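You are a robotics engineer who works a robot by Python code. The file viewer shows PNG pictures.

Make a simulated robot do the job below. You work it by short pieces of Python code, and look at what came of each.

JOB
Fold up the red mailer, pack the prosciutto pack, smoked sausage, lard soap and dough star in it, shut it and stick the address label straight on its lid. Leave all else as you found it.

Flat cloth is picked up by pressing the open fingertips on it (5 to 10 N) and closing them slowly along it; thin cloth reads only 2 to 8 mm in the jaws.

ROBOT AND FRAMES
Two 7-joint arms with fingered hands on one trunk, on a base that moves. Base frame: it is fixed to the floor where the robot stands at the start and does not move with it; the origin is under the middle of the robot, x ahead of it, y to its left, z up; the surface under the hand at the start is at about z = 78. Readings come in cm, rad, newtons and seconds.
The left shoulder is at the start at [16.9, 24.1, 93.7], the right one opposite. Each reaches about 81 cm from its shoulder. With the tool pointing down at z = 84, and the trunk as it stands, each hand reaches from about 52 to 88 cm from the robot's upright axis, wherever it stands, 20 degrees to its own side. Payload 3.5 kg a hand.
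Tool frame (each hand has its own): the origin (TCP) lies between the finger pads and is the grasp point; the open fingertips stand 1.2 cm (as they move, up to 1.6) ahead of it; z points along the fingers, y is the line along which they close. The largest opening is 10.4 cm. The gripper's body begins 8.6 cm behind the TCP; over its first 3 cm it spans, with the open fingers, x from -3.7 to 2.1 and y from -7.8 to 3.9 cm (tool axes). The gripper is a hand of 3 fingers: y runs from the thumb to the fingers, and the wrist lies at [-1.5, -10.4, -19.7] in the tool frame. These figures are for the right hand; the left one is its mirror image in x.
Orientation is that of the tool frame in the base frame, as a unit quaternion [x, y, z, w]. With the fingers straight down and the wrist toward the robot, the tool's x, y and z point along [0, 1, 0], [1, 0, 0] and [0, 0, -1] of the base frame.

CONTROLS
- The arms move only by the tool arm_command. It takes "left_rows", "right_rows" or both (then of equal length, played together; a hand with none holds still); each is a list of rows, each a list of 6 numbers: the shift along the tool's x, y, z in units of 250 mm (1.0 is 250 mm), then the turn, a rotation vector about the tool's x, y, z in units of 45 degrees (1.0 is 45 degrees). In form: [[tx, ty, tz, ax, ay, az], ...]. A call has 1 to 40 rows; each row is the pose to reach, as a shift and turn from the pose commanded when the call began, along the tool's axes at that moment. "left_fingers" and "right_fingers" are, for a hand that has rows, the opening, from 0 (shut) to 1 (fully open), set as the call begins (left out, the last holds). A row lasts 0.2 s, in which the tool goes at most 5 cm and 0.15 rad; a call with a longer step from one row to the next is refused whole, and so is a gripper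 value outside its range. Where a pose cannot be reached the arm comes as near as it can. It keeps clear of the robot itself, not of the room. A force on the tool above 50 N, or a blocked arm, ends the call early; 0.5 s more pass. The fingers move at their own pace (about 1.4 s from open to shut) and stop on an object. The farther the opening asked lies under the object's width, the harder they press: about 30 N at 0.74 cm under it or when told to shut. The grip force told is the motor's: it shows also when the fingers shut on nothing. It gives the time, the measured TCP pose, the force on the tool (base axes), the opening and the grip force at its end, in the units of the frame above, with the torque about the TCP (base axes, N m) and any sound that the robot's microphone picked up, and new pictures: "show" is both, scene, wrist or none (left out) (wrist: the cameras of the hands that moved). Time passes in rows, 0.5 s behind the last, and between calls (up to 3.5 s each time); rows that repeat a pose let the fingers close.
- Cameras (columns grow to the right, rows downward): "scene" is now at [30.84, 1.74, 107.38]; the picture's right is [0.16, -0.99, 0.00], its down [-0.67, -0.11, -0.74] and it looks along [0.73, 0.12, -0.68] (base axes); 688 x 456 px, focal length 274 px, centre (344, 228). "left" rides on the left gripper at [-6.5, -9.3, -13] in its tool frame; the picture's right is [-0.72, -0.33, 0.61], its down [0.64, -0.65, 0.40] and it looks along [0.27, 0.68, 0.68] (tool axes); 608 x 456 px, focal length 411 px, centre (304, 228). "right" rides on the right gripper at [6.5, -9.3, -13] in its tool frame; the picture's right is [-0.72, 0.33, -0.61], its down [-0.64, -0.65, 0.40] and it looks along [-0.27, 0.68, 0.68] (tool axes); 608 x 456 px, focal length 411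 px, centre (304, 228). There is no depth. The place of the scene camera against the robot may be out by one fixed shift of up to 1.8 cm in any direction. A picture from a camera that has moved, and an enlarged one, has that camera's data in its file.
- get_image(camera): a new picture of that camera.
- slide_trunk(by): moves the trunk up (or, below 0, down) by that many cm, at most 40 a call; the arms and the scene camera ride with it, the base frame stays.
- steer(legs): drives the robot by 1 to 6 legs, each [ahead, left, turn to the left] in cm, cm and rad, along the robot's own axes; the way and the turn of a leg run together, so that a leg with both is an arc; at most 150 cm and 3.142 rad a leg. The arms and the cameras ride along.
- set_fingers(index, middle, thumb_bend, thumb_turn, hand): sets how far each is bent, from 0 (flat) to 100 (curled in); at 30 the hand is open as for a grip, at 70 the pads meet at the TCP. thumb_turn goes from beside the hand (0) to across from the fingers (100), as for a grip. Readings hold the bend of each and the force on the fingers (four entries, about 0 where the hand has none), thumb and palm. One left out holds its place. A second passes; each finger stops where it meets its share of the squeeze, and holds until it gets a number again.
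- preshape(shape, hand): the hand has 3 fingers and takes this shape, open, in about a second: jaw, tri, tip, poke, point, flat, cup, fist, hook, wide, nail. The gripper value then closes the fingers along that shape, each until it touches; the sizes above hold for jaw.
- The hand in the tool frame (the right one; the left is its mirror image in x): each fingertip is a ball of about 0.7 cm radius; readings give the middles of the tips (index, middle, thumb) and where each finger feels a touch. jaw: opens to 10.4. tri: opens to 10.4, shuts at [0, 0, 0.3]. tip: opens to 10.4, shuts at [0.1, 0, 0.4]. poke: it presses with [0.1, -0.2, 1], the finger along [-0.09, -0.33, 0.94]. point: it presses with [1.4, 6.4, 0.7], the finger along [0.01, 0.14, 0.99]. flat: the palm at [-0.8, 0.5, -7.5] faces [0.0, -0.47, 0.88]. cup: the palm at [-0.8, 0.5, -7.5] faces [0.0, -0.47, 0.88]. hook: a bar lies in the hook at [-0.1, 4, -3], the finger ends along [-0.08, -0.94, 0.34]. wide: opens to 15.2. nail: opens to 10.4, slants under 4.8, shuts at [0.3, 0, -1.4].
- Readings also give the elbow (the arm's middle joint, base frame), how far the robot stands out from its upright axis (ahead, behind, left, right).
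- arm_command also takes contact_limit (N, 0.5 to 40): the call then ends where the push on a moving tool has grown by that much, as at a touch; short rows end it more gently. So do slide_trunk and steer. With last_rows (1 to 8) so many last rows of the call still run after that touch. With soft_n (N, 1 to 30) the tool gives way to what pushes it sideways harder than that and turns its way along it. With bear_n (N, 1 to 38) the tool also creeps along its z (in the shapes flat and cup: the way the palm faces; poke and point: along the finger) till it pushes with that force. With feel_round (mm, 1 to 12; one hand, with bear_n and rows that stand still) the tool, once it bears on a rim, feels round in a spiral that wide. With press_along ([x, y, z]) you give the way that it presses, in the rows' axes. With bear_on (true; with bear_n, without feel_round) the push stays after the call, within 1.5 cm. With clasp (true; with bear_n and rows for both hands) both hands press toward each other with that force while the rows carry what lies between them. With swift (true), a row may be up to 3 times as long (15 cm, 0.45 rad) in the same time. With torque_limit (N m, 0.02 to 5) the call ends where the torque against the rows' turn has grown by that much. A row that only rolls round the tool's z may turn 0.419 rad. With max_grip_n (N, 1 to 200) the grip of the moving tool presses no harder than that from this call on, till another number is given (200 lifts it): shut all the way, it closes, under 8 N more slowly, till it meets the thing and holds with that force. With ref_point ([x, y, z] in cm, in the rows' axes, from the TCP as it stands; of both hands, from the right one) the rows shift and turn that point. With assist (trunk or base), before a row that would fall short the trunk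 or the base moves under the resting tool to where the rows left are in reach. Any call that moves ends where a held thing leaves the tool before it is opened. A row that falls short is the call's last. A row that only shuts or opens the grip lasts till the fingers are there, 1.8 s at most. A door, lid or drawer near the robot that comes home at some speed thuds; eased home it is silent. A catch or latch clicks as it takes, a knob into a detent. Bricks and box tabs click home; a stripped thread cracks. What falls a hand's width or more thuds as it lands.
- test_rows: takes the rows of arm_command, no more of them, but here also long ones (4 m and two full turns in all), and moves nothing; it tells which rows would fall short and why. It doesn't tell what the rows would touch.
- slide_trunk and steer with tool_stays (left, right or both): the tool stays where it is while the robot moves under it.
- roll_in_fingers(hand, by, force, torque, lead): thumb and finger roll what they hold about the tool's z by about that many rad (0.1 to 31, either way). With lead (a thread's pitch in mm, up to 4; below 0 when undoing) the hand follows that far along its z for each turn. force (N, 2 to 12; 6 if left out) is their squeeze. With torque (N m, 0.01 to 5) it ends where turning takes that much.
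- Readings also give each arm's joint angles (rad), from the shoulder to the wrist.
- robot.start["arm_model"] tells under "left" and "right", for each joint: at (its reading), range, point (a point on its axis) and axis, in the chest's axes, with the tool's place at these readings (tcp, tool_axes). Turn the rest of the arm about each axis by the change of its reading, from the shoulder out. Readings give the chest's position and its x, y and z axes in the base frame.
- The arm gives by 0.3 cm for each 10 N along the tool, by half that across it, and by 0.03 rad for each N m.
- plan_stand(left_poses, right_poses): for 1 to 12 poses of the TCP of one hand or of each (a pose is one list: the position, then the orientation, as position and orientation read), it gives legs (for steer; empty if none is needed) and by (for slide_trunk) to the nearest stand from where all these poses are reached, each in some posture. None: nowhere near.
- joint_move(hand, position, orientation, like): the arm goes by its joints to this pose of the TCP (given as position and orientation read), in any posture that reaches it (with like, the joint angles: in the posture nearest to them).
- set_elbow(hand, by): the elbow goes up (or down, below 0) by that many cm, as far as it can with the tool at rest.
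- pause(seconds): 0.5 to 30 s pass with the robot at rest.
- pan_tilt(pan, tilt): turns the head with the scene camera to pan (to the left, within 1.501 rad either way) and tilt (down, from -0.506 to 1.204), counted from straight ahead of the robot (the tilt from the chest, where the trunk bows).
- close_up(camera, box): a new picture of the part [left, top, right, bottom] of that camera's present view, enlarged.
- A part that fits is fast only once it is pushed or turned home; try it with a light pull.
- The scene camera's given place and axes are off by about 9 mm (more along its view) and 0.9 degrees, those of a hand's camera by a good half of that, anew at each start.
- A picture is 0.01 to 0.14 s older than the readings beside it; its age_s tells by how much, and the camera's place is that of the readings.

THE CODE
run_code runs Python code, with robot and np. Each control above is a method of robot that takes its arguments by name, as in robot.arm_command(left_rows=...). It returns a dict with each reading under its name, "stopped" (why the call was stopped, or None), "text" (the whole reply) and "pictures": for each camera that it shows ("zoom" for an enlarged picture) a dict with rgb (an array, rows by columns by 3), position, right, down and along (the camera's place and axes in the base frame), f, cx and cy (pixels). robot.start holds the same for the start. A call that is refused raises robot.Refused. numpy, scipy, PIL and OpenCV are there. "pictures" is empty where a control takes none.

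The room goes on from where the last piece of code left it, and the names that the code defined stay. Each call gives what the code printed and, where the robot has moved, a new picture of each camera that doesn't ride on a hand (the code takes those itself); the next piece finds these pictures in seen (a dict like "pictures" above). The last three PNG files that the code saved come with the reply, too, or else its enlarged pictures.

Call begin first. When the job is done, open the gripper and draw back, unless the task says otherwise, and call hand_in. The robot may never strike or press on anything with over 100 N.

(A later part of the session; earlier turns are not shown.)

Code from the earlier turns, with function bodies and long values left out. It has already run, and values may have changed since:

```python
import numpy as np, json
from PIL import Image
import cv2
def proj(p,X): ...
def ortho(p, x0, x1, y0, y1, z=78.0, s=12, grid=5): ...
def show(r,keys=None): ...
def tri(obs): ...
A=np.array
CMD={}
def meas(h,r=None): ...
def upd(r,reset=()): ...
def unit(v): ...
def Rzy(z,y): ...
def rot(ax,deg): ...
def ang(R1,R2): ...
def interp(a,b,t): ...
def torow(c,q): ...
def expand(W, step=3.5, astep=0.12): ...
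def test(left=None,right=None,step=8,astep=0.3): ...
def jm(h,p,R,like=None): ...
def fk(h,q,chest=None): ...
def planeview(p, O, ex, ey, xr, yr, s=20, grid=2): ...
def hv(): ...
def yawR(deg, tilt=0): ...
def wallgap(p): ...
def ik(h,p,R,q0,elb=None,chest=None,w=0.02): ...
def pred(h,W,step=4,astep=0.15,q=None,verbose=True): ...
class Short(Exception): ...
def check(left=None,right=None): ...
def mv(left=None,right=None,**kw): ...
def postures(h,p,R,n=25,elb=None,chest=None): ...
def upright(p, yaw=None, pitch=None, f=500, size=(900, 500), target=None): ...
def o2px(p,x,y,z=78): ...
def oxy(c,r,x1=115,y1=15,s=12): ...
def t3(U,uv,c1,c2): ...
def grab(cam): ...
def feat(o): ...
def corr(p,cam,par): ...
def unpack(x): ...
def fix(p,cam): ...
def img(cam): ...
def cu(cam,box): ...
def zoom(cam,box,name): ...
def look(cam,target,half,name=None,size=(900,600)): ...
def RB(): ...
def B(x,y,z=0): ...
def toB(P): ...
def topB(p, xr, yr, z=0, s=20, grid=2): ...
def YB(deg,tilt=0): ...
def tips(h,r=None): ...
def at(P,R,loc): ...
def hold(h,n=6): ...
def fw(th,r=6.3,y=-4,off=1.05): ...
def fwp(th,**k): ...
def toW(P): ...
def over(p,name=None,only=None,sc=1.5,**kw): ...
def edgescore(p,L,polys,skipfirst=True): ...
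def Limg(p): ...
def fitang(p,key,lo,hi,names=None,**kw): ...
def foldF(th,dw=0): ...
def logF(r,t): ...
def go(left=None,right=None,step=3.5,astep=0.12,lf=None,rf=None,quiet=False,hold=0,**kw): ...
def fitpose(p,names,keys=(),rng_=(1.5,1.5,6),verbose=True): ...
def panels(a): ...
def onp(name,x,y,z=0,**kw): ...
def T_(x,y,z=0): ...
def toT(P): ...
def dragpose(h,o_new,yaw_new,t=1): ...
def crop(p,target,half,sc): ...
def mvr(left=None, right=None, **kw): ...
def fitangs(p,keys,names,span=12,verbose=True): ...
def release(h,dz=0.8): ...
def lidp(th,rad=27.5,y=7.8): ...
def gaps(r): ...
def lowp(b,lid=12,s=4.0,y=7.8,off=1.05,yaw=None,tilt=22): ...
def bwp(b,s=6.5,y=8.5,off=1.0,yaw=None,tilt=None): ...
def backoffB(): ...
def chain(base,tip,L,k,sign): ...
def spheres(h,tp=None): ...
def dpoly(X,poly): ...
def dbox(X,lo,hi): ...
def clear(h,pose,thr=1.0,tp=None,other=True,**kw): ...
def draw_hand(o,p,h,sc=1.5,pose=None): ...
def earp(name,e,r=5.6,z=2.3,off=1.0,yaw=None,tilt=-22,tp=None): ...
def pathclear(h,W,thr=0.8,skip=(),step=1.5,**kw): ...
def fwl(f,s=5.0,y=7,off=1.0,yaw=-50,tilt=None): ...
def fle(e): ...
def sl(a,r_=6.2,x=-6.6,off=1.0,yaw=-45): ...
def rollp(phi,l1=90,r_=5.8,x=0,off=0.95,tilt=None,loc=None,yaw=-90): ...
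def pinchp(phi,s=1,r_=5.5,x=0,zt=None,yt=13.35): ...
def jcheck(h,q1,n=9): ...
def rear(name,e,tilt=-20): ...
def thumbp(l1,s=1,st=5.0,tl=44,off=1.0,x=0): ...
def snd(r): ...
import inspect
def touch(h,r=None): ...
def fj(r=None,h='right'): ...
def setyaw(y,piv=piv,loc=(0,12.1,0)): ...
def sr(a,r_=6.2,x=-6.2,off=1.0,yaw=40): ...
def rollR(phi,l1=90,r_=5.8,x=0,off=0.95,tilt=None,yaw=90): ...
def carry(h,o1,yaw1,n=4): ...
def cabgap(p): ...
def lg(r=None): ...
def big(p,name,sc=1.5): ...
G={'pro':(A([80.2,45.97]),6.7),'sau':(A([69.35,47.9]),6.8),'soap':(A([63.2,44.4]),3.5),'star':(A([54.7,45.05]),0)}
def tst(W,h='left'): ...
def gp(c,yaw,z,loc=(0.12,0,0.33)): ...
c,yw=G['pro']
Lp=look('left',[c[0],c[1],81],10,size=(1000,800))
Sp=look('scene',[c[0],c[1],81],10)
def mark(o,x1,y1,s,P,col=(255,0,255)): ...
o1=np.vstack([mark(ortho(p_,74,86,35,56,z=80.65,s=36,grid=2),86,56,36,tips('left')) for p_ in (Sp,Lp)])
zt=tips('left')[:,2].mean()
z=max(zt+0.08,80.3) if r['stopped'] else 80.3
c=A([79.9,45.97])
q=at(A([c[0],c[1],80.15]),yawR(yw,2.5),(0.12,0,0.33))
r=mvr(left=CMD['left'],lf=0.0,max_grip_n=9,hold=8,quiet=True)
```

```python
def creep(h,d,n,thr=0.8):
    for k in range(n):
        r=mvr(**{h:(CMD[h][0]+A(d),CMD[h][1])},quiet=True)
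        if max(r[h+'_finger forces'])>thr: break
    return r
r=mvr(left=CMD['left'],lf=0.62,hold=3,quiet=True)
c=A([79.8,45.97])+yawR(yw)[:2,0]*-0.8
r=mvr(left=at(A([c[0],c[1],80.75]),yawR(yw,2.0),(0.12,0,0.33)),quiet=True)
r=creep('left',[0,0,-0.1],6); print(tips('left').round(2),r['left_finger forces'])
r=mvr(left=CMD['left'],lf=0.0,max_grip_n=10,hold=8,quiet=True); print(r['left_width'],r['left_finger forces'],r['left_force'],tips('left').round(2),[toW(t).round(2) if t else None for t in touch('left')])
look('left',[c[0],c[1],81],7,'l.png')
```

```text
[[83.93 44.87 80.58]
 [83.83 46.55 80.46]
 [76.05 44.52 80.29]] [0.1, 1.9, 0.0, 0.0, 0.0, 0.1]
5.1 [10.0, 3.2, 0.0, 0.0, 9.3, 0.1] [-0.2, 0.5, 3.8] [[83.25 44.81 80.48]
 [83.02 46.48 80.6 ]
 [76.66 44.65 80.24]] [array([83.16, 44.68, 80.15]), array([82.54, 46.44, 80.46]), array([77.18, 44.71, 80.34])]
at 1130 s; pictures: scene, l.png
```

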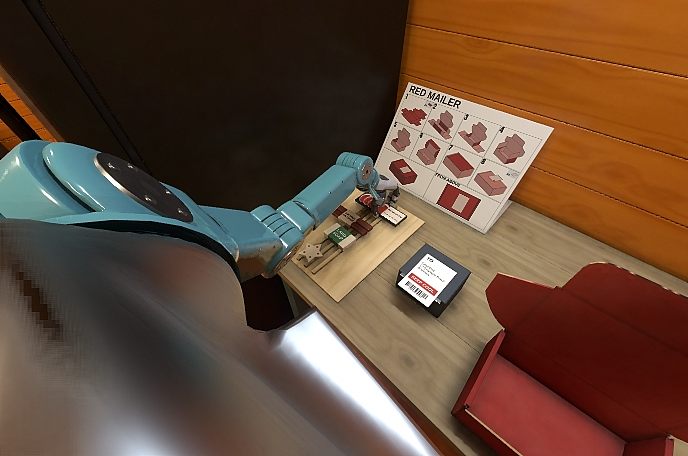

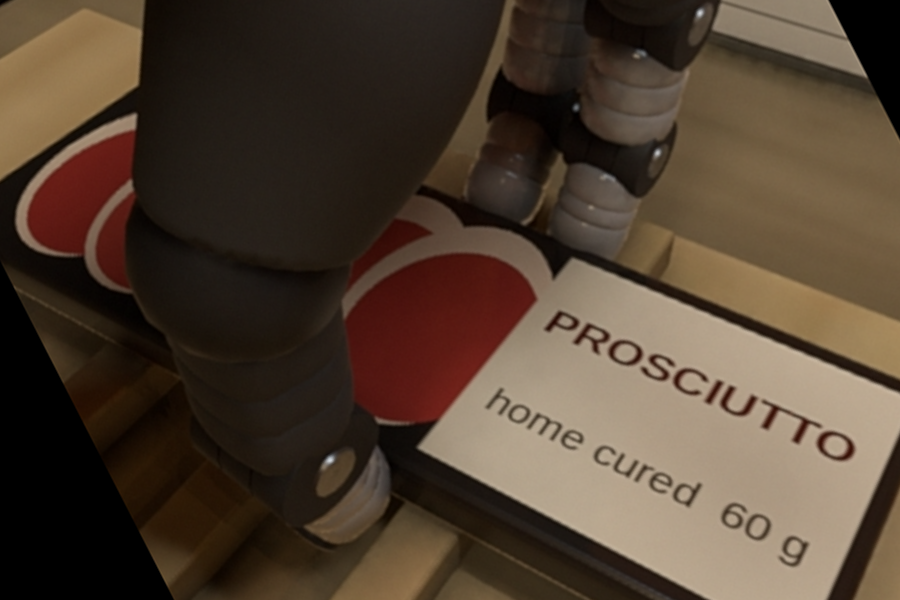

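```python
r=go(left=(CMD['left'][0]+[0,0,2.0],None),step=0.4,hold=3,quiet=True); print(r['left_width'],r['left_finger forces'],r.get('left_mean force'),tips('left').round(2),[toW(t).round(2) if t else None for t in touch('left')])
r=robot.pause(seconds=2); upd(r); print(r['left_width'],r['left_finger forces'],r.get('left_mean force'),[toW(t).round(2) if t else None for t in touch('left')])
look('left',[c[0],c[1],82.5],9,'l.png'); look('scene',[c[0],c[1],82],11,'z.png')
```

```text
5.08 [6.5, 2.9, 0.0, 0.1, 9.4, 0.0] [-0.15, -0.22, -1.17] [[83.32 45.03 82.21]
 [83.09 46.69 82.34]
 [76.73 44.86 82.02]] [array([82.83, 44.9 , 82.21]), array([82.68, 46.56, 82.31]), array([77.2 , 44.89, 82.08])]
5.08 [6.4, 2.9, 0.0, 0.0, 9.5, 0.0] [0.05, 0.07, -0.69] [array([82.83, 44.86, 82.16]), array([82.7 , 46.6 , 82.28]), array([77.19, 44.83, 82.11])]
at 1134 s; pictures: scene, l.png, z.png
```

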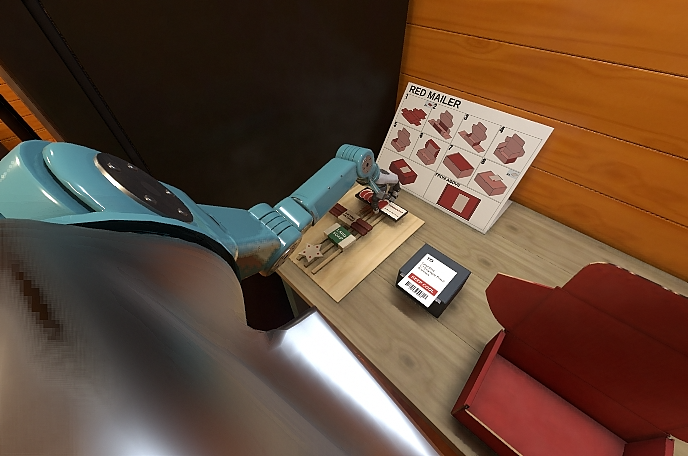

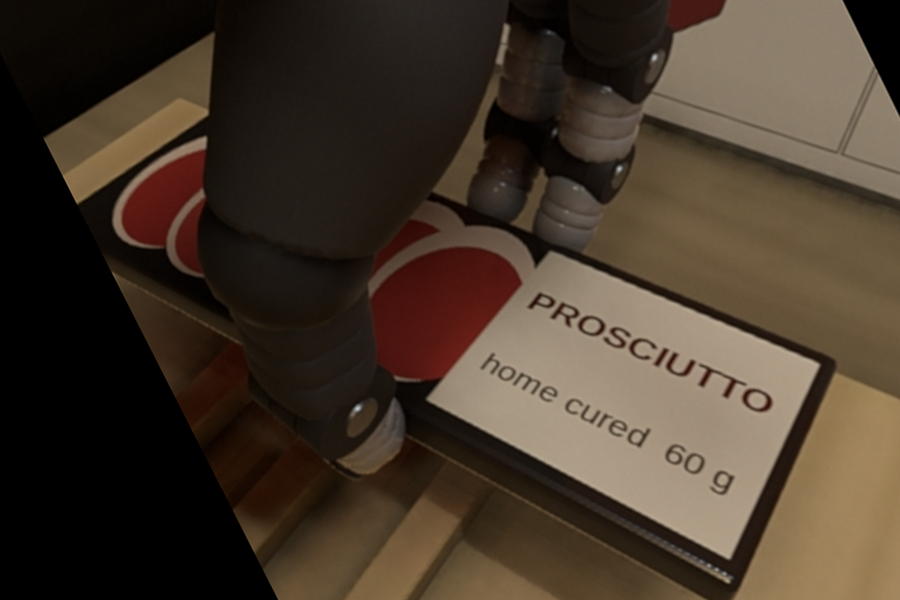

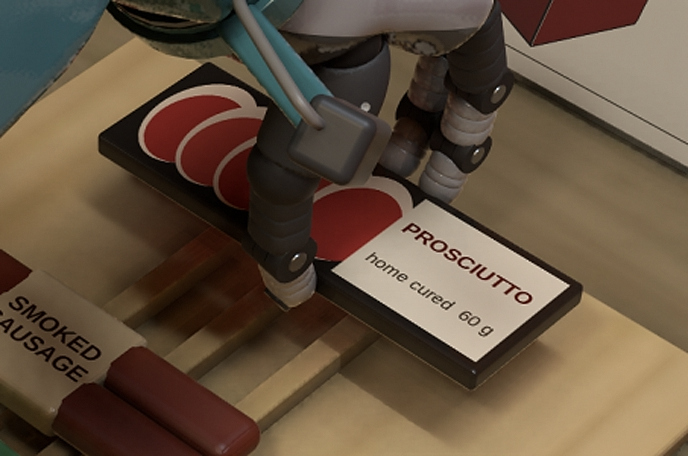

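```python
r=robot.pan_tilt(pan=0.0,tilt=1.0); upd(r)
p=img('scene'); fitpose(p,['L1','R1','L3','R3','LID','T','DL','F','base'],rng_=(0.5,0.5,2)); over(p,'s.png',sc=2)
Rp=YB(0,2.0); LOCp=A([0.12+0.8,0,0.33])
W=[(CMD['left'][0]+[0,0,9],None),(B(0,32,13.5),Rp),at(B(0,0,13.5),Rp,LOCp)]
W[0]=(W[0][0],CMD['left'][1])
print(pathclear('left',W,2.5))
r=mv(left=W,step=2.5,quiet=True); print(r['left_width'],r['left_finger forces'],lg(),r['left_elbow'])
for X in (1.5,2,2.5): print(X,clear('left',at(B(X,0,0.85),Rp,LOCp),1.5))
look('scene',B(0,0,6),16,'z.png')
```

```text
fit [64.54 -9.88 78.3 ] 9.99 {} score 0.41
{'card': 'middle1 0.3'}
4.98 [6.5, 2.8, 0.1, 0.0, 9.3, 0.1] cab elb 44.2 wrist 71.8 [54.75, 16.54, 109.63]
1.5 {'base': 'thumb3 -0.2', 'B': 'middle1 0.3', 'LID': 'middle1 1.5', 'table': 'thumb3 0.2'}
2 {'base': 'thumb3 -0.2', 'B': 'middle1 -0.2', 'LID': 'middle1 1.0', 'table': 'thumb3 0.2'}
2.5 {'base': 'thumb3 -0.2', 'B': 'middle1 -0.7', 'LID': 'middle1 0.6', 'table': 'thumb3 0.2'}
at 1144 s; pictures: scene, s.png, z.png
```

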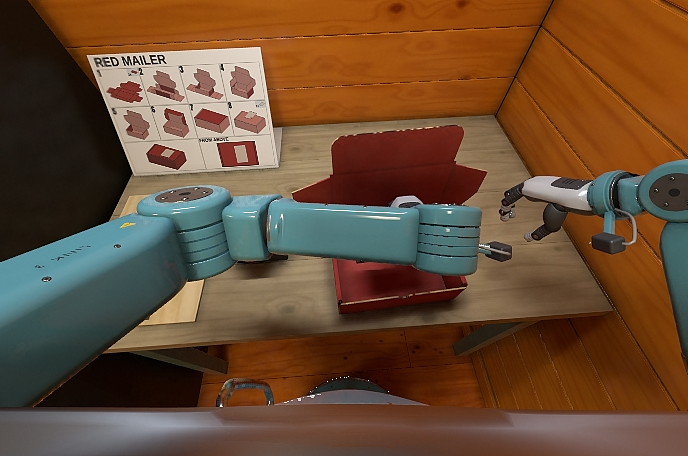

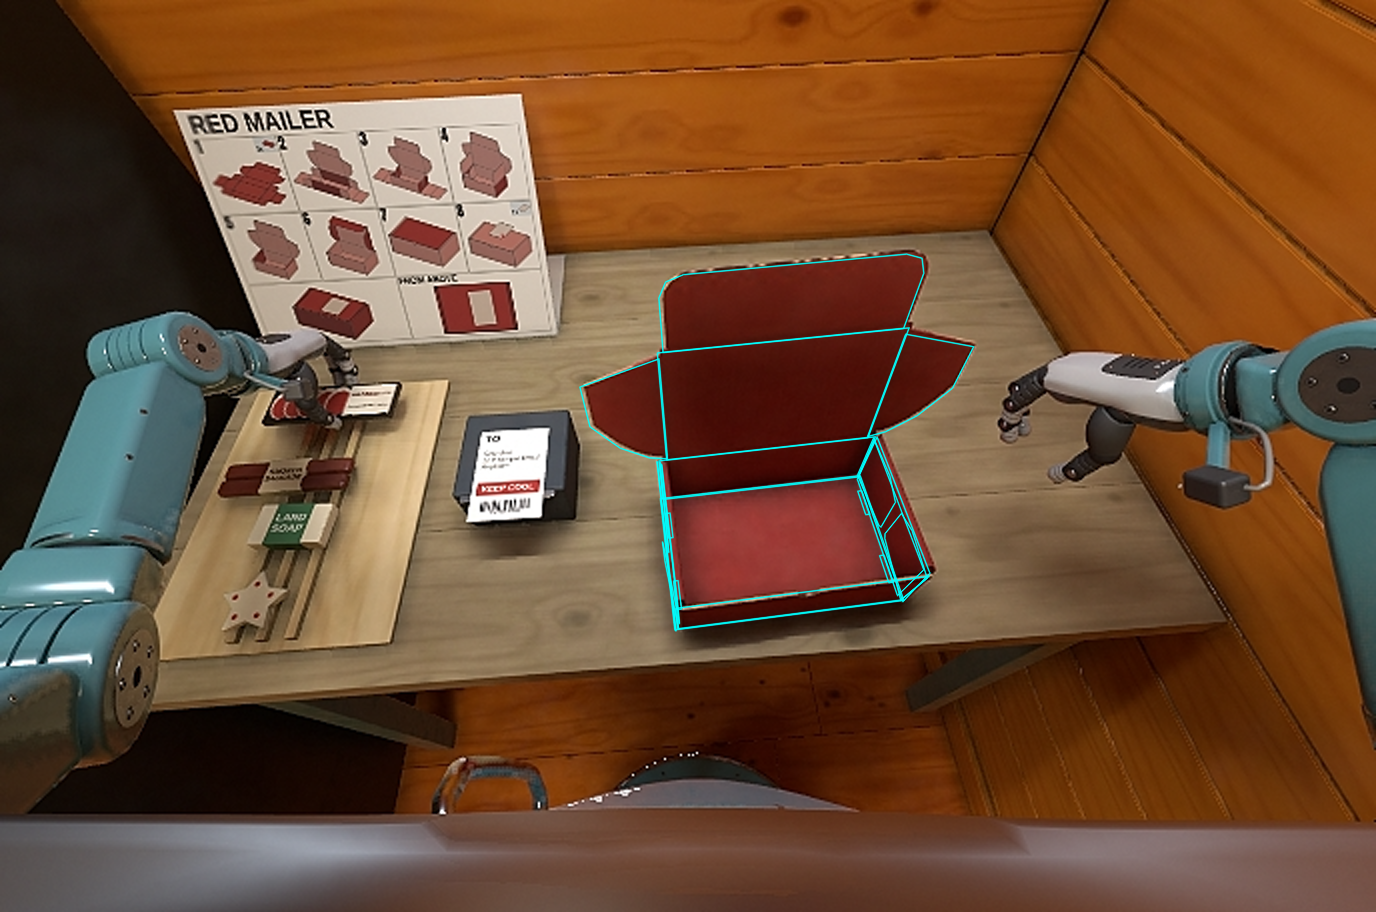

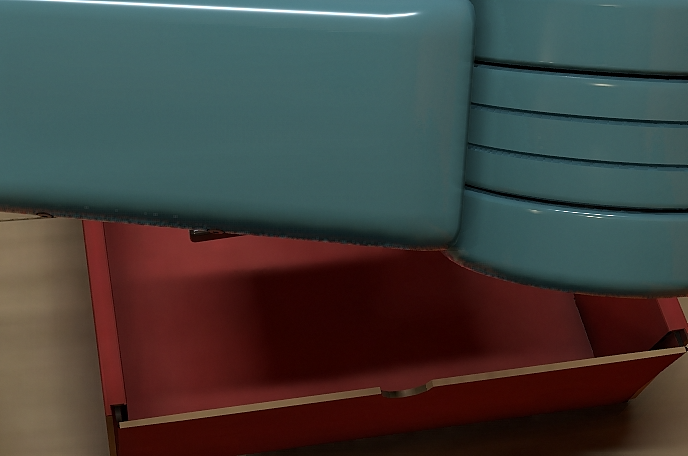

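```python
src=inspect.getsource(clear).replace("(40,38,0)","(46,38,0)"); exec(src)
r=mv(left=[at(B(0.9,0,9),Rp,LOCp),at(B(0.9,0,1.8),Rp,LOCp)],step=1.5,quiet=True); print(r['left_finger forces'],r['left_force'])
r=go(left=at(B(0.9,0,0.5),Rp,LOCp),step=0.15,contact_limit=2.5,quiet=True); print(toB(tips('left')).round(2),r['left_force'])
look('left',B(1,0,1),10,'l.png')
```

```text
[6.6, 3.0, 0.1, 0.0, 9.6, 0.0] [-1.1, 0.2, -1.0]
STOPPED: stopped in row 8 (left hand): the force on the tool changed by as much as was asked; the commanded pose now lies on the row's line, as far along as the tool got
L p=[ 65.61 -10.7   79.75] F=[ 0.2 -0.3 -0.2] w=5.02 ff=[5.8 3.2 0.  0.  9.8 0. ] elb=[ 50.12  16.11 104.09]
R p=[ 68.43 -32.49  93.13] F=[ 0.6  0.1 -0.6] w=3.62 ff=[0.  0.1 0.  0.1 0.  0. ] elb=[ 35.45 -43.44 100.92]
left joints allow a turn about the tool's z of: [1.396, -0.349]
stops so far: 1
stopped in row 8 (left hand): the force on the tool changed by as much as was asked; the commanded pose now lies on the row's line, as far along as the tool got
[[ 4.01 -1.58  1.16]
 [ 4.23  0.08  1.14]
 [-2.44 -0.93  0.94]] [0.2, -0.3, -0.2]
at 1149 s; pictures: scene, l.png
```

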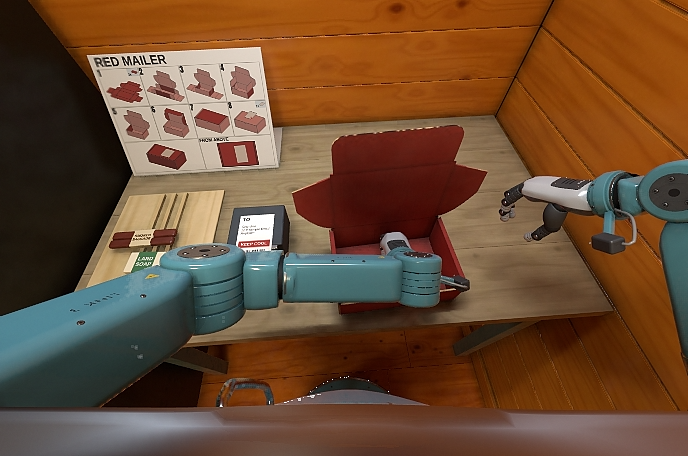

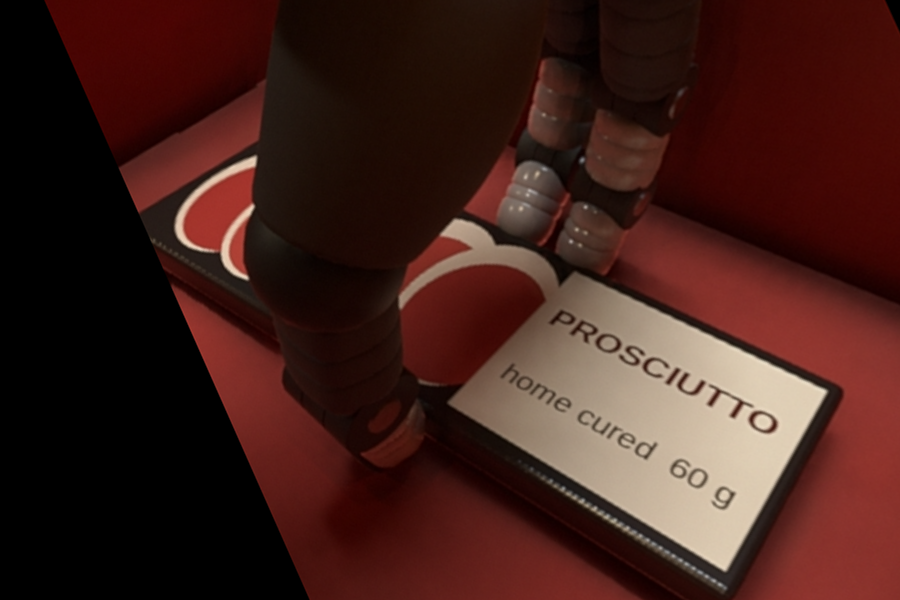

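```python
r=mvr(left=CMD['left'],lf=0.58,hold=4,quiet=True); print(r['left_finger forces'],snd(r))
r=mvr(left=at(B(0.6,0,12.5),Rp,LOCp),step=2,quiet=True)
look('left',B(1,0,1),12,'l.png')
c,yw=G['sau']; ex=yawR(yw)[:2,0]; cs=c+ex*1.7
W=[(B(-0.5,32,13.5),YB(0)),gp(cs,yw,90),gp(cs,yw,85.5)]
print(pathclear('left',W,2))
r=mv(left=W,lf=0.56,quiet=True,hold=1); print(r['left_width'],r['left_fingertips'],lg(),r['left_elbow'])
r=robot.pan_tilt(pan=0.7,tilt=0.95); upd(r)
Lp=look('left',[c[0],c[1],81],10,size=(1000,800)); Sp=look('scene',[c[0],c[1],81],10)
o1=np.vstack([mark(ortho(p_,62,75,38,58,z=81.55,s=36,grid=2),75,58,36,tips('left')) for p_ in (Sp,Lp)]); Image.fromarray(o1).save('o1.png')
```

```text
[0.0, 0.0, 0.0, 0.1, 0.2, 0.0] []
{'LID': 'middle1 1.7'}
5.87 [[-0.54, 3.53, 0.41], [1.11, 3.55, 0.35], [0.03, -3.75, 0.28]] cab elb 8.1 wrist 11.7 [34.71, 50.45, 120.18]
at 1159 s; pictures: scene, l.png, o1.png
```

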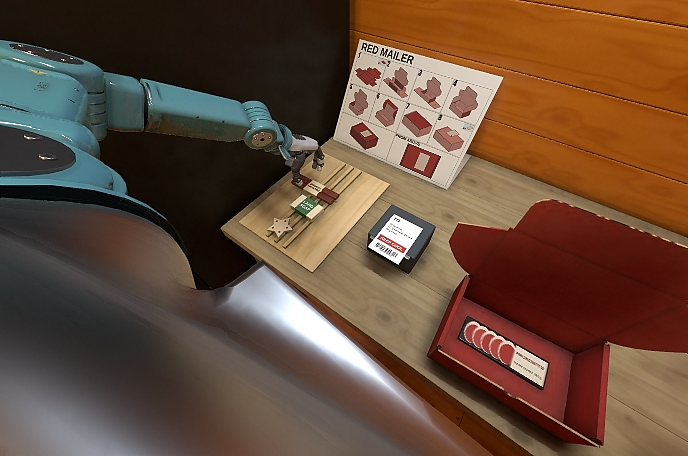

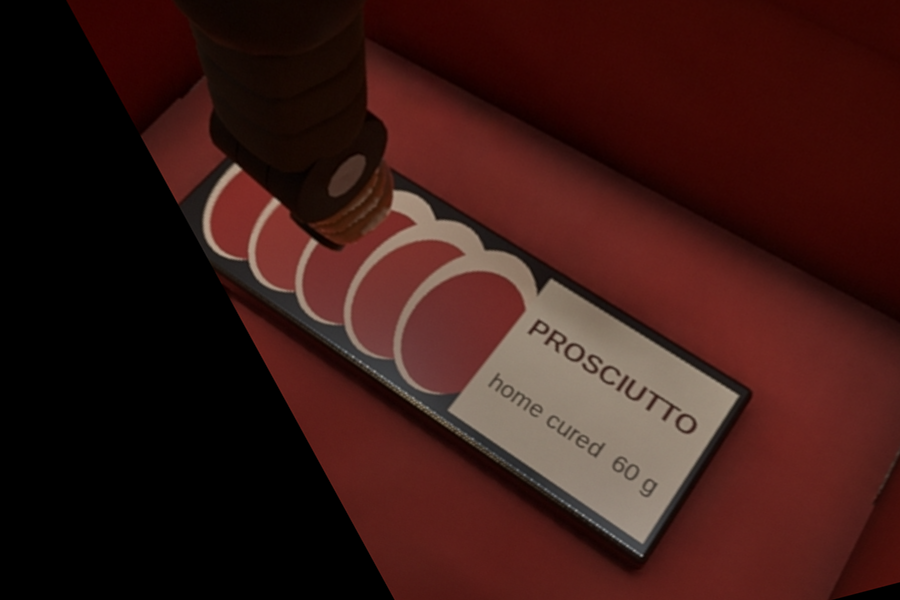

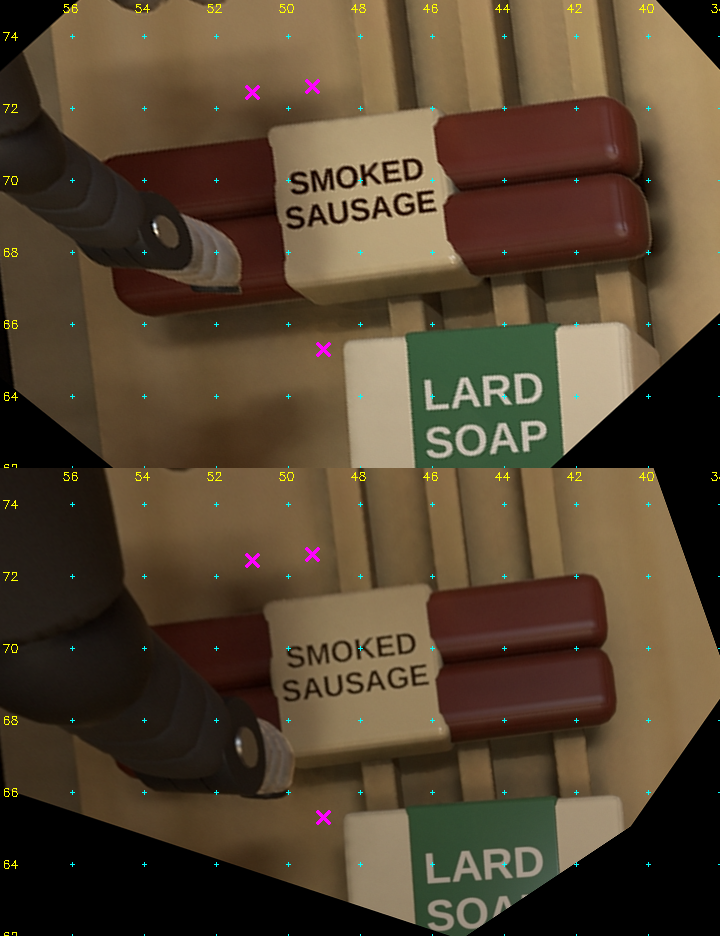

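```python
r=robot.set_elbow(hand='left',by=-20); upd(r,['left']); print(lg(),r['left_elbow'])
c=A([69.3,47.95]); cs=c+ex*2.35
r=mv(left=[gp(cs,yw,83.2)],lf=0.52,quiet=True,hold=2); print(r['left_width'],tips('left').round(2),lg())
r=go(left=gp(cs,yw,80.7),step=0.25,contact_limit=3,quiet=True); print(tips('left').round(2),r['left_finger forces'])
look('left',[cs[0]-2,cs[1],81],6,'l.png')
```

```text
cab elb 20.4 wrist 11.7 [33.32, 37.82, 100.69]
5.44 [[72.54 49.75 83.16]
 [72.44 51.5  83.02]
 [65.59 49.64 83.16]] cab elb 20.6 wrist 11.1
[[72.68 49.98 80.77]
 [72.58 51.73 80.63]
 [65.73 49.87 80.77]] [0.1, 0.1, 0.0, 0.0, 0.0, 0.0]
at 1165 s; pictures: scene, l.png
```

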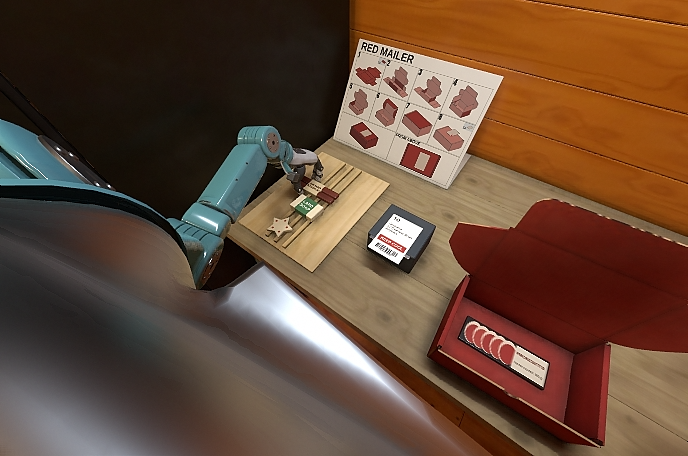

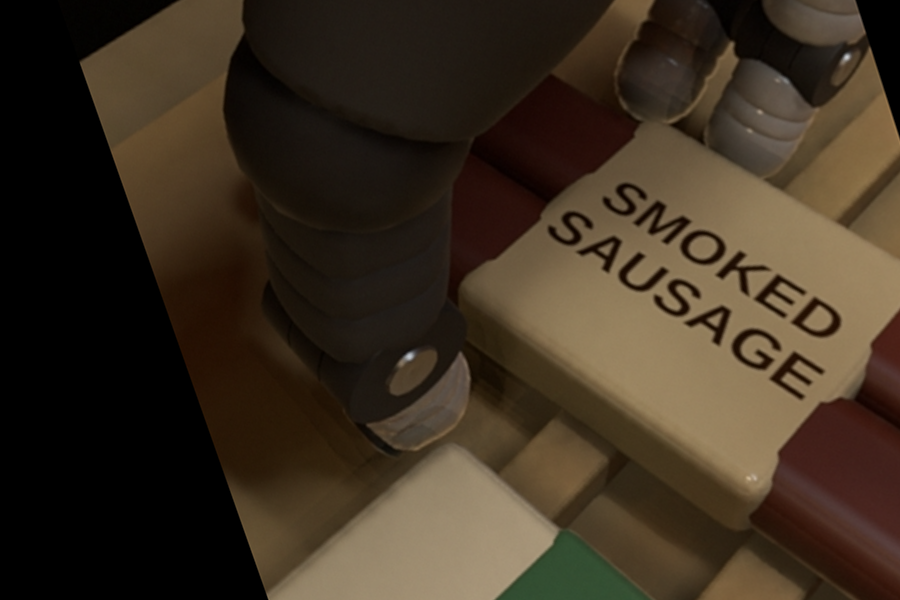

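```python
r=mvr(left=(CMD['left'][0]+[-0.1,0,0],CMD['left'][1]),lf=0.0,max_grip_n=14,hold=6,quiet=True); print(r['left_width'],r['left_finger forces'],r['left_force'],[toW(t).round(2) if t else None for t in touch('left')])
r=go(left=(CMD['left'][0]+[0,0,2.5],None),step=0.4,hold=3,quiet=True)
r=robot.pause(seconds=2); upd(r); print(r['left_width'],r['left_finger forces'],r.get('left_mean force'),r['left_wrist_torque'],[toW(t).round(2) if t else None for t in touch('left')])
Lp=look('left',[c[0],c[1],83],9,'l.png'); Sp=look('scene',[c[0],c[1],82],11,'z.png')
```

```text
3.73 [9.0, 4.6, 0.0, 0.1, 13.5, 0.0] [0.1, 0.3, 0.0] [array([71.3 , 49.76, 80.63]), array([71.07, 51.57, 80.69]), array([66.88, 49.86, 80.73])]
3.67 [9.0, 4.4, 0.1, 0.0, 13.4, 0.1] [0.05, 0.05, -0.89] [0.01, 0.0, -0.02] [array([71.28, 50.01, 83.32]), array([70.85, 51.75, 83.31]), array([66.8 , 50.1 , 83.43])]
at 1171 s; pictures: scene, l.png, z.png
```

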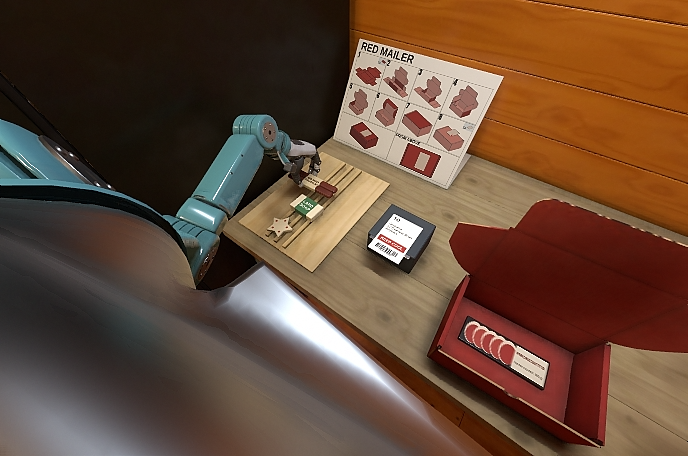

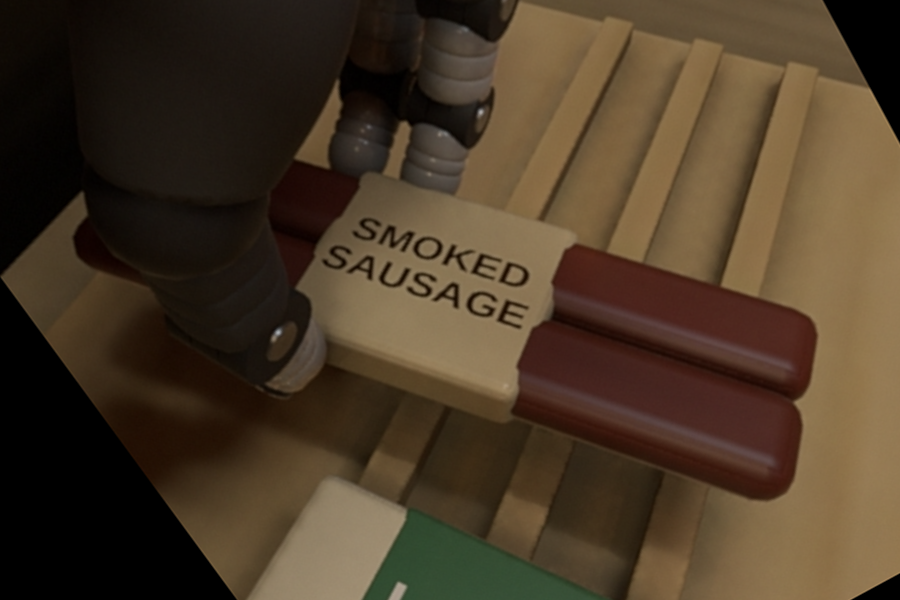

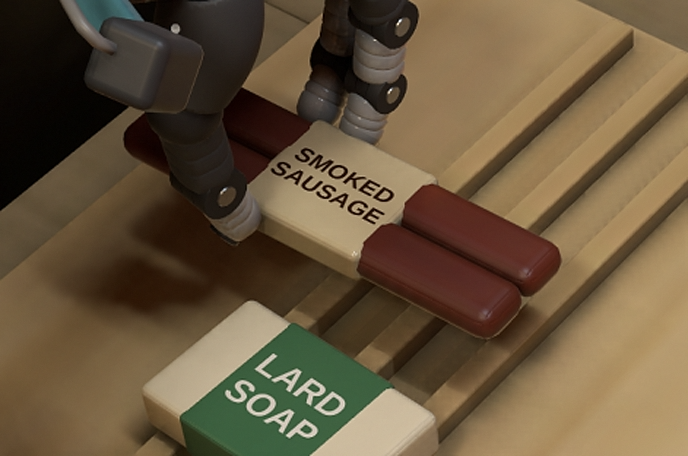

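```python
o1=np.vstack([mark(ortho(p_,63,75,38,58,z=84.1,s=36,grid=2),75,58,36,tips('left')) for p_ in (Sp,Lp)]); Image.fromarray(o1).save('o1.png')
Sb=look('scene',B(0,0,2),15); Image.fromarray(topB(Sb,(-9,9),(-13,13),z=1.0,s=30)).save('o2.png')
```

```text
at 1171 s; pictures: o1.png, o2.png
```

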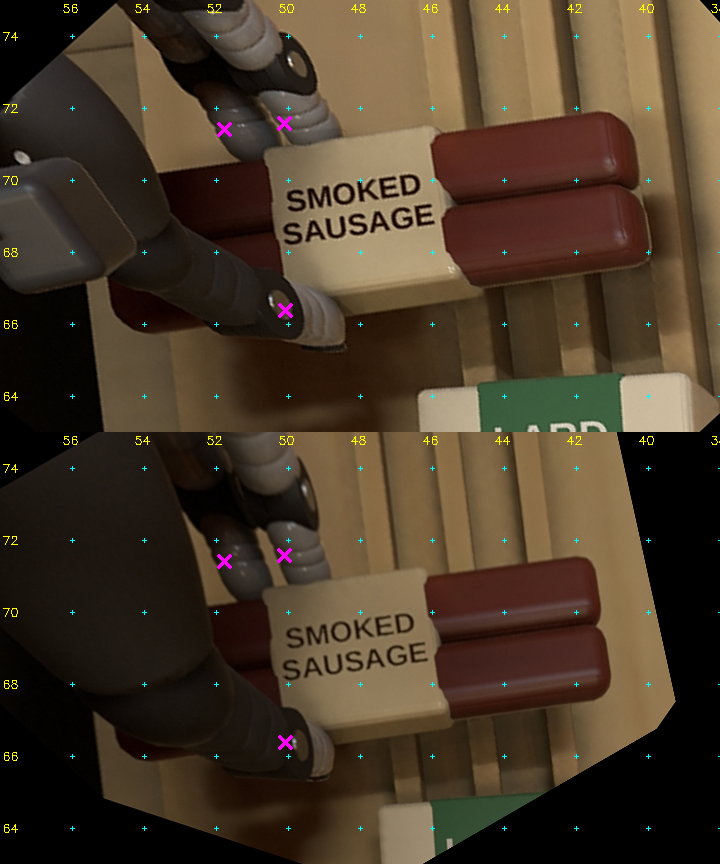

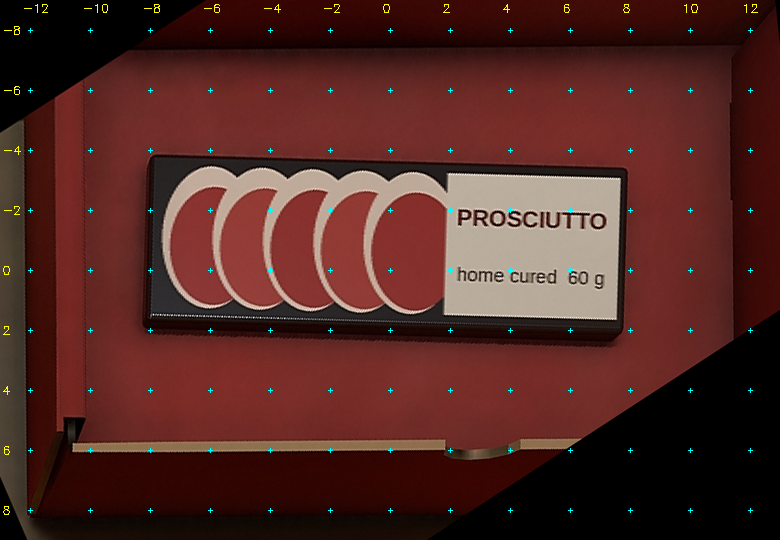

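```python
p0,R0=meas('left'); LOC=R0.T@(A([69.0,48.05,83.25])-p0); print(LOC)
Rp=YB(-1.5,0)
W=[(p0+[0,0,8.5],R0),(B(0,33,13.5),Rp),at(B(0.5,0.1,13.5),Rp,LOC)]
print(pathclear('left',W,2.0),clear('left',at(B(1.1,0.1,1.9),Rp,LOC),1.5))
r=mv(left=W,step=2.5,quiet=True); print(r['left_width'],r['left_finger forces'],lg(),r['left_elbow'])
r=mv(left=[at(B(1.1,0.1,9),Rp,LOC),at(B(1.1,0.1,3.0),Rp,LOC)],step=1.5,quiet=True); print(r['left_finger forces'],r['left_force'])
r=go(left=at(B(1.1,0.1,1.6),Rp,LOC),step=0.15,contact_limit=3,quiet=True); print(toB(tips('left')).round(2),r['left_force'])
look('left',B(1,0,2),10,'l.png')
```

```text
[-2.34 -0.33  0.49]
{'LID': 'middle1 1.9'} {'base': 'index3 1.1', 'B': 'middle1 0.6', 'LID': 'middle1 1.2'}
3.66 [8.8, 4.4, 0.0, 0.1, 13.2, 0.0] cab elb 44.4 wrist 68.2 [43.64, 15.27, 99.81]
[8.7, 4.4, 0.1, 0.1, 13.1, 0.0] [0.3, 0.2, -1.9]
STOPPED: stopped in row 10 (left hand): the force on the tool changed by as much as was asked; the commanded pose now lies on the row's line, as far along as the tool got
L p=[65.73 -7.02 80.5 ] F=[-0.6  0.6  1. ] w=3.58 ff=[ 8.5  4.8  0.   0.  13.3  0. ] elb=[45.1  18.93 99.98]
R p=[ 68.43 -32.49  93.13] F=[ 0.8  0.  -0.7] w=3.62 ff=[0.  0.1 0.  0.  0.  0. ] elb=[ 35.65 -43.38 100.38]
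left joints allow a turn about the tool's z of: [2.618, -0.349]
stops so far: 1
stopped in row 10 (left hand): the force on the tool changed by as much as was asked; the commanded pose now lies on the row's line, as far along as the tool got
[[ 4.1   1.95  1.75]
 [ 4.19  3.6   1.85]
 [-1.04  2.66  1.93]] [-0.6, 0.6, 1.0]
at 1181 s; pictures: scene, l.png
```

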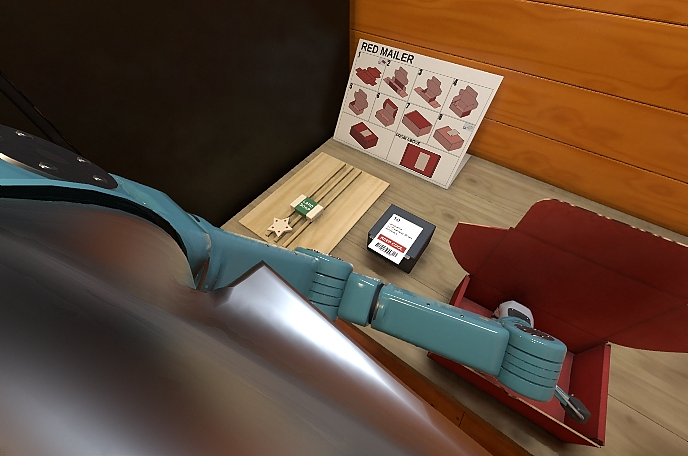

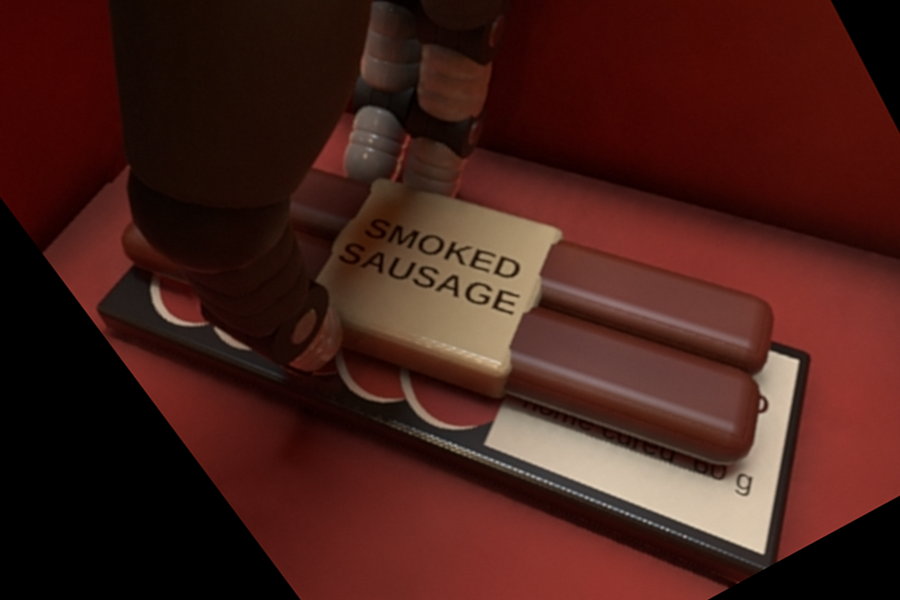

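```python
r=mvr(left=CMD['left'],lf=0.48,hold=4,quiet=True); print(r['left_finger forces'],snd(r))
r=mvr(left=(CMD['left'][0]+[0,0,4],CMD['left'][1]),step=1.5,quiet=True)
Rq=YB(-90,0); MT=A([1.05,1.05,0.38])
W=[(B(0,2,12),Rp),(B(-3,1,12),YB(-60,0)),at(B(-3.4,0.1,6),Rq,MT),at(B(-3.4,0.1,0.95),Rq,MT)]
r=mvr(left=W[:2],lf=0.06,max_grip_n=200,step=2.5,quiet=True)
print(pathclear('left',W[2:],1.2),r['left_fingertips'])
r=mvr(left=W[2:3],step=2,quiet=True)
r=go(left=W[3],step=0.4,contact_limit=3,quiet=True); print(toB(tips('left')).round(2))
look('left',B(1,0,2),10,'l.png')
```

```text
[0.1, 0.0, 0.1, 0.0, 0.1, 0.1] []
{'base': 'index3 0.1', 'table': 'index3 0.5'} [[-0.59, 0.98, 0.38], [1.09, 1.02, 0.37], [0.02, -1.05, 0.23]]
[[-4.99  0.19  1.08]
 [-3.31  0.15  1.09]
 [-4.38  2.22  1.23]]
at 1192 s; pictures: scene, l.png
```

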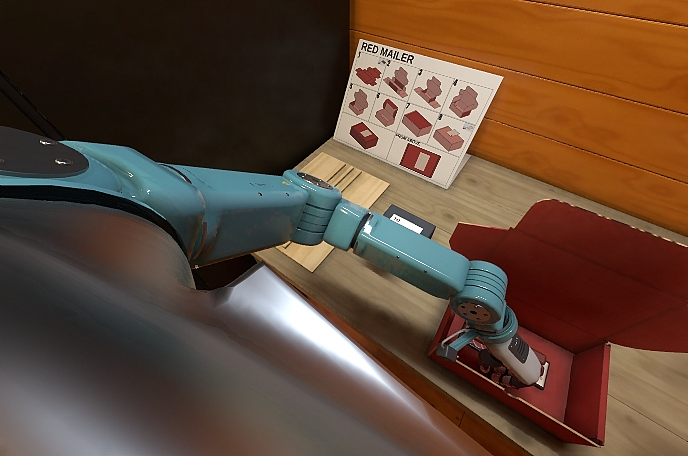

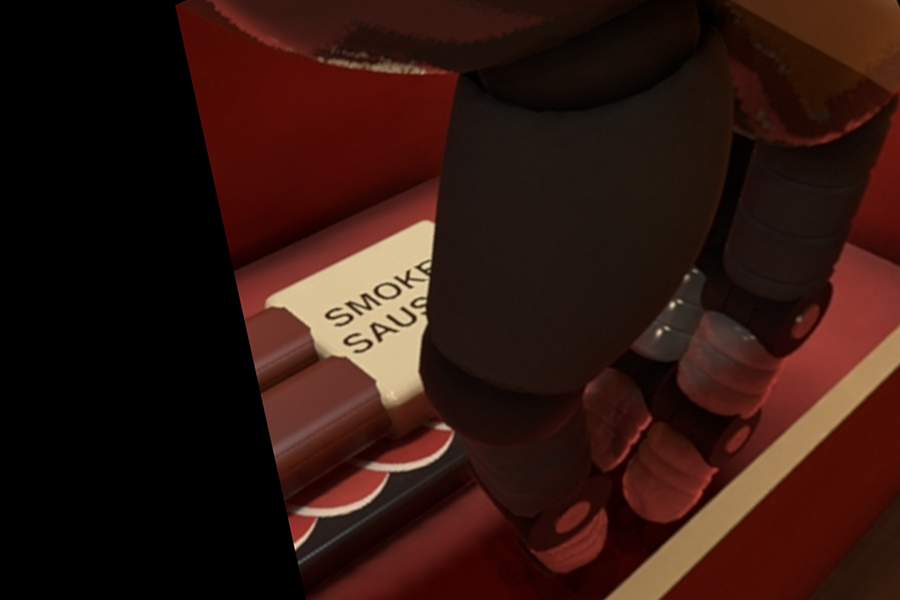

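```python
r=mvr(left=[at(B(-3.0,0.1,0.83),Rq,MT),at(B(0.9,0.1,0.83),Rq,MT)],step=0.35,hold=1,quiet=True); print(toB(tips('left')).round(2),r['left_finger forces'],touch('left'))
r=mvr(left=[at(B(0.0,0.1,1.2),Rq,MT),at(B(-0.5,0.1,12),Rq,MT),(B(-2,24,13),YB(-40,0))],step=2.5,quiet=True)
r=robot.set_elbow(hand='left',by=-8); upd(r,['left']); print(lg(),r['left_elbow'])
r=robot.pan_tilt(pan=0.25,tilt=1.0); upd(r)
p=img('scene'); fitpose(p,['L1','R1','L3','R3','LID','T','DR','F','base'],rng_=(0.5,0.5,2))
Sb=look('scene',B(0,0,2),15); Image.fromarray(topB(Sb,(-9,9),(-13,13),z=1.0,s=30)).save('o2.png')
```

```text
[[-0.9   0.07  0.93]
 [ 0.78  0.03  0.94]
 [-0.29  2.1   1.08]] [0.0, 0.6, 0.0, 0.0, 0.1, 0.1] [None, [1.42, 0.04, 0.85], None]
cab elb 16.9 wrist 40.5 [34.15, 41.94, 103.91]
fit [ 64.84 -10.    78.3 ] 9.99 {} score 0.40
at 1201 s; pictures: scene, o2.png
```

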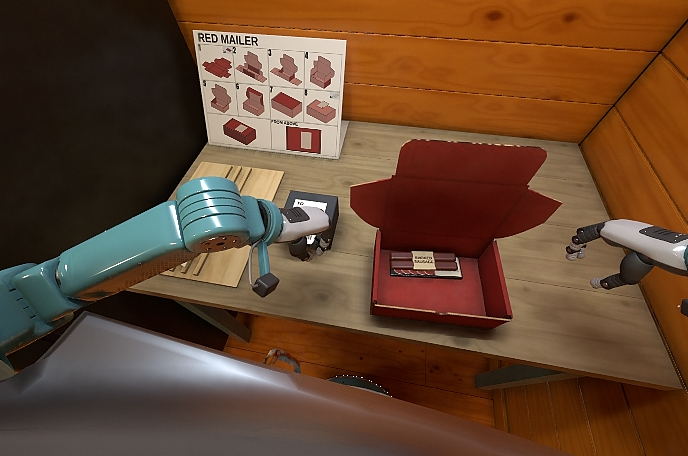

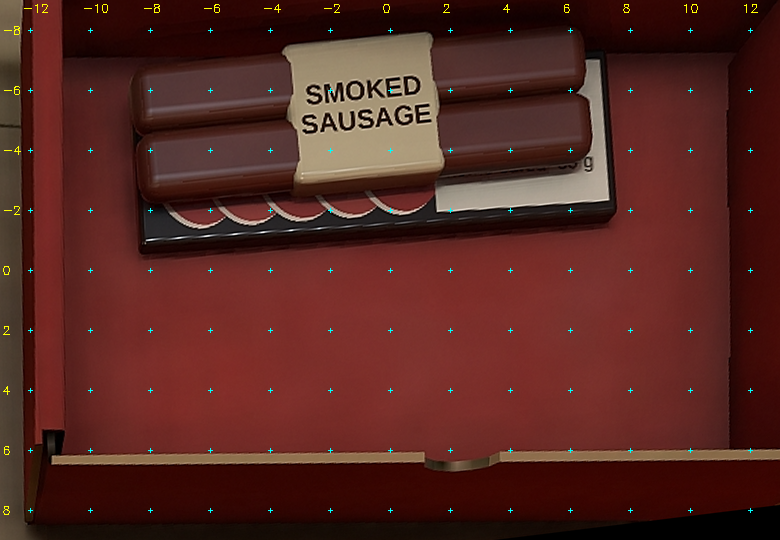

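```python
c,yw=G['soap']; c=A([63.1,44.4])
W=[(A([62,28,93]),yawR(10)),(A([63,38,92]),yawR(55)),gp(c,yw+90,90),gp(c,yw+90,85)]
r=robot.set_elbow(hand='left',by=-5); upd(r,['left']); print(lg(),r['left_elbow'])
print(pathclear('left',W,2)); tst(W)
r=mv(left=W[:2],lf=0.88,quiet=True); print(lg(),r['left_elbow'])
r=mv(left=W[2:],quiet=True,hold=1); print(lg(),r['left_elbow'],r['left_width'])
r=robot.pan_tilt(pan=0.7,tilt=0.95); upd(r)
Lp=look('left',[c[0],c[1],81],9,size=(1000,800)); Sp=look('scene',[c[0],c[1],81],10)
o1=np.vstack([mark(ortho(p_,57,69,36,53,z=81.65,s=36,grid=2),69,53,36,tips('left')) for p_ in (Sp,Lp)]); Image.fromarray(o1).save('o1.png')
```

```text
cab elb 22.3 wrist 40.4 [30.75, 35.71, 98.94]
{}
True  q [ 0.24  0.29  0.11  1.77 -0.38 -1.85  1.31] elb [36. 31. 97.] cab 28 28
cab elb 24.8 wrist 30.7 [31.67, 33.28, 97.98]
cab elb 29.5 wrist 27.8 [35.56, 29.22, 97.09] 9.4
at 1209 s; pictures: scene, o1.png
```

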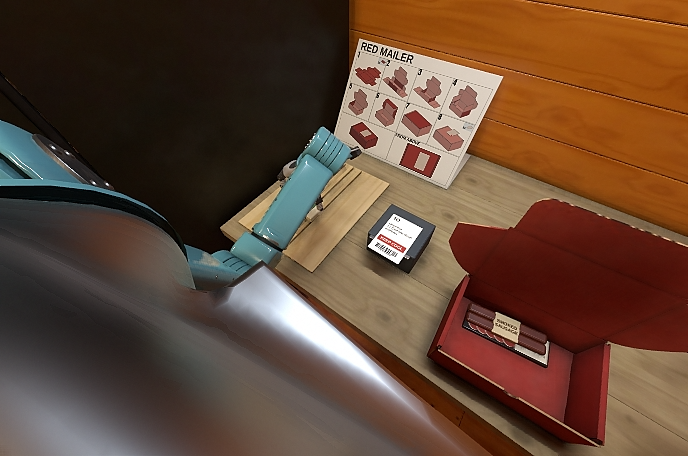

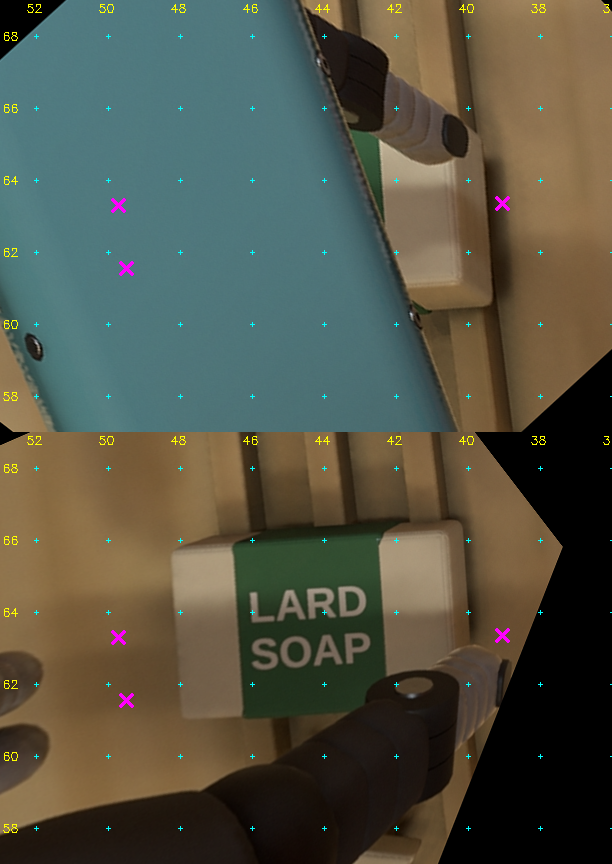

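```python
c=A([63.55,44.35])
r=mv(left=gp(c,yw+90,83),step=1,quiet=True)
r=go(left=gp(c,yw+90,80.75),step=0.3,contact_limit=3,quiet=True); print(tips('left').round(2),r['left_finger forces'])
r=mvr(left=CMD['left'],lf=0.0,max_grip_n=10,hold=7,quiet=True); print(r['left_width'],r['left_finger forces'],r['left_force'],[toW(t).round(2) if t else None for t in touch('left')])
r=go(left=(CMD['left'][0]+[0,0,2.5],None),step=0.4,hold=3,quiet=True)
r=robot.pause(seconds=1.5); upd(r); print(r['left_width'],r['left_finger forces'],r.get('left_mean force'),[toW(t).round(2) if t else None for t in touch('left')])
Lp=look('left',[c[0],c[1],83],8,'l.png',size=(1000,800))
Image.fromarray(mark(ortho(Lp,57,69,36,53,z=84.15,s=36,grid=2),69,53,36,tips('left'))).save('o1.png')
```

```text
[[63.78 49.65 80.73]
 [62.04 49.42 80.71]
 [63.85 38.97 80.81]] [0.0, 0.0, 0.0, 0.0, 0.1, 0.1]
7.89 [5.3, 2.7, 0.0, 0.0, 7.9, 0.0] [-0.1, -1.5, 0.0] [array([63.88, 48.33, 80.76]), array([62.1 , 48.25, 80.72]), array([63.84, 40.28, 81.01])]
7.68 [5.1, 2.5, 0.1, 0.0, 7.5, 0.0] [-0.01, 0.22, -0.58] [array([63.83, 48.53, 83.16]), array([62.14, 48.31, 83.2 ]), array([63.86, 40.48, 83.24])]
at 1218 s; pictures: scene, l.png, o1.png
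```

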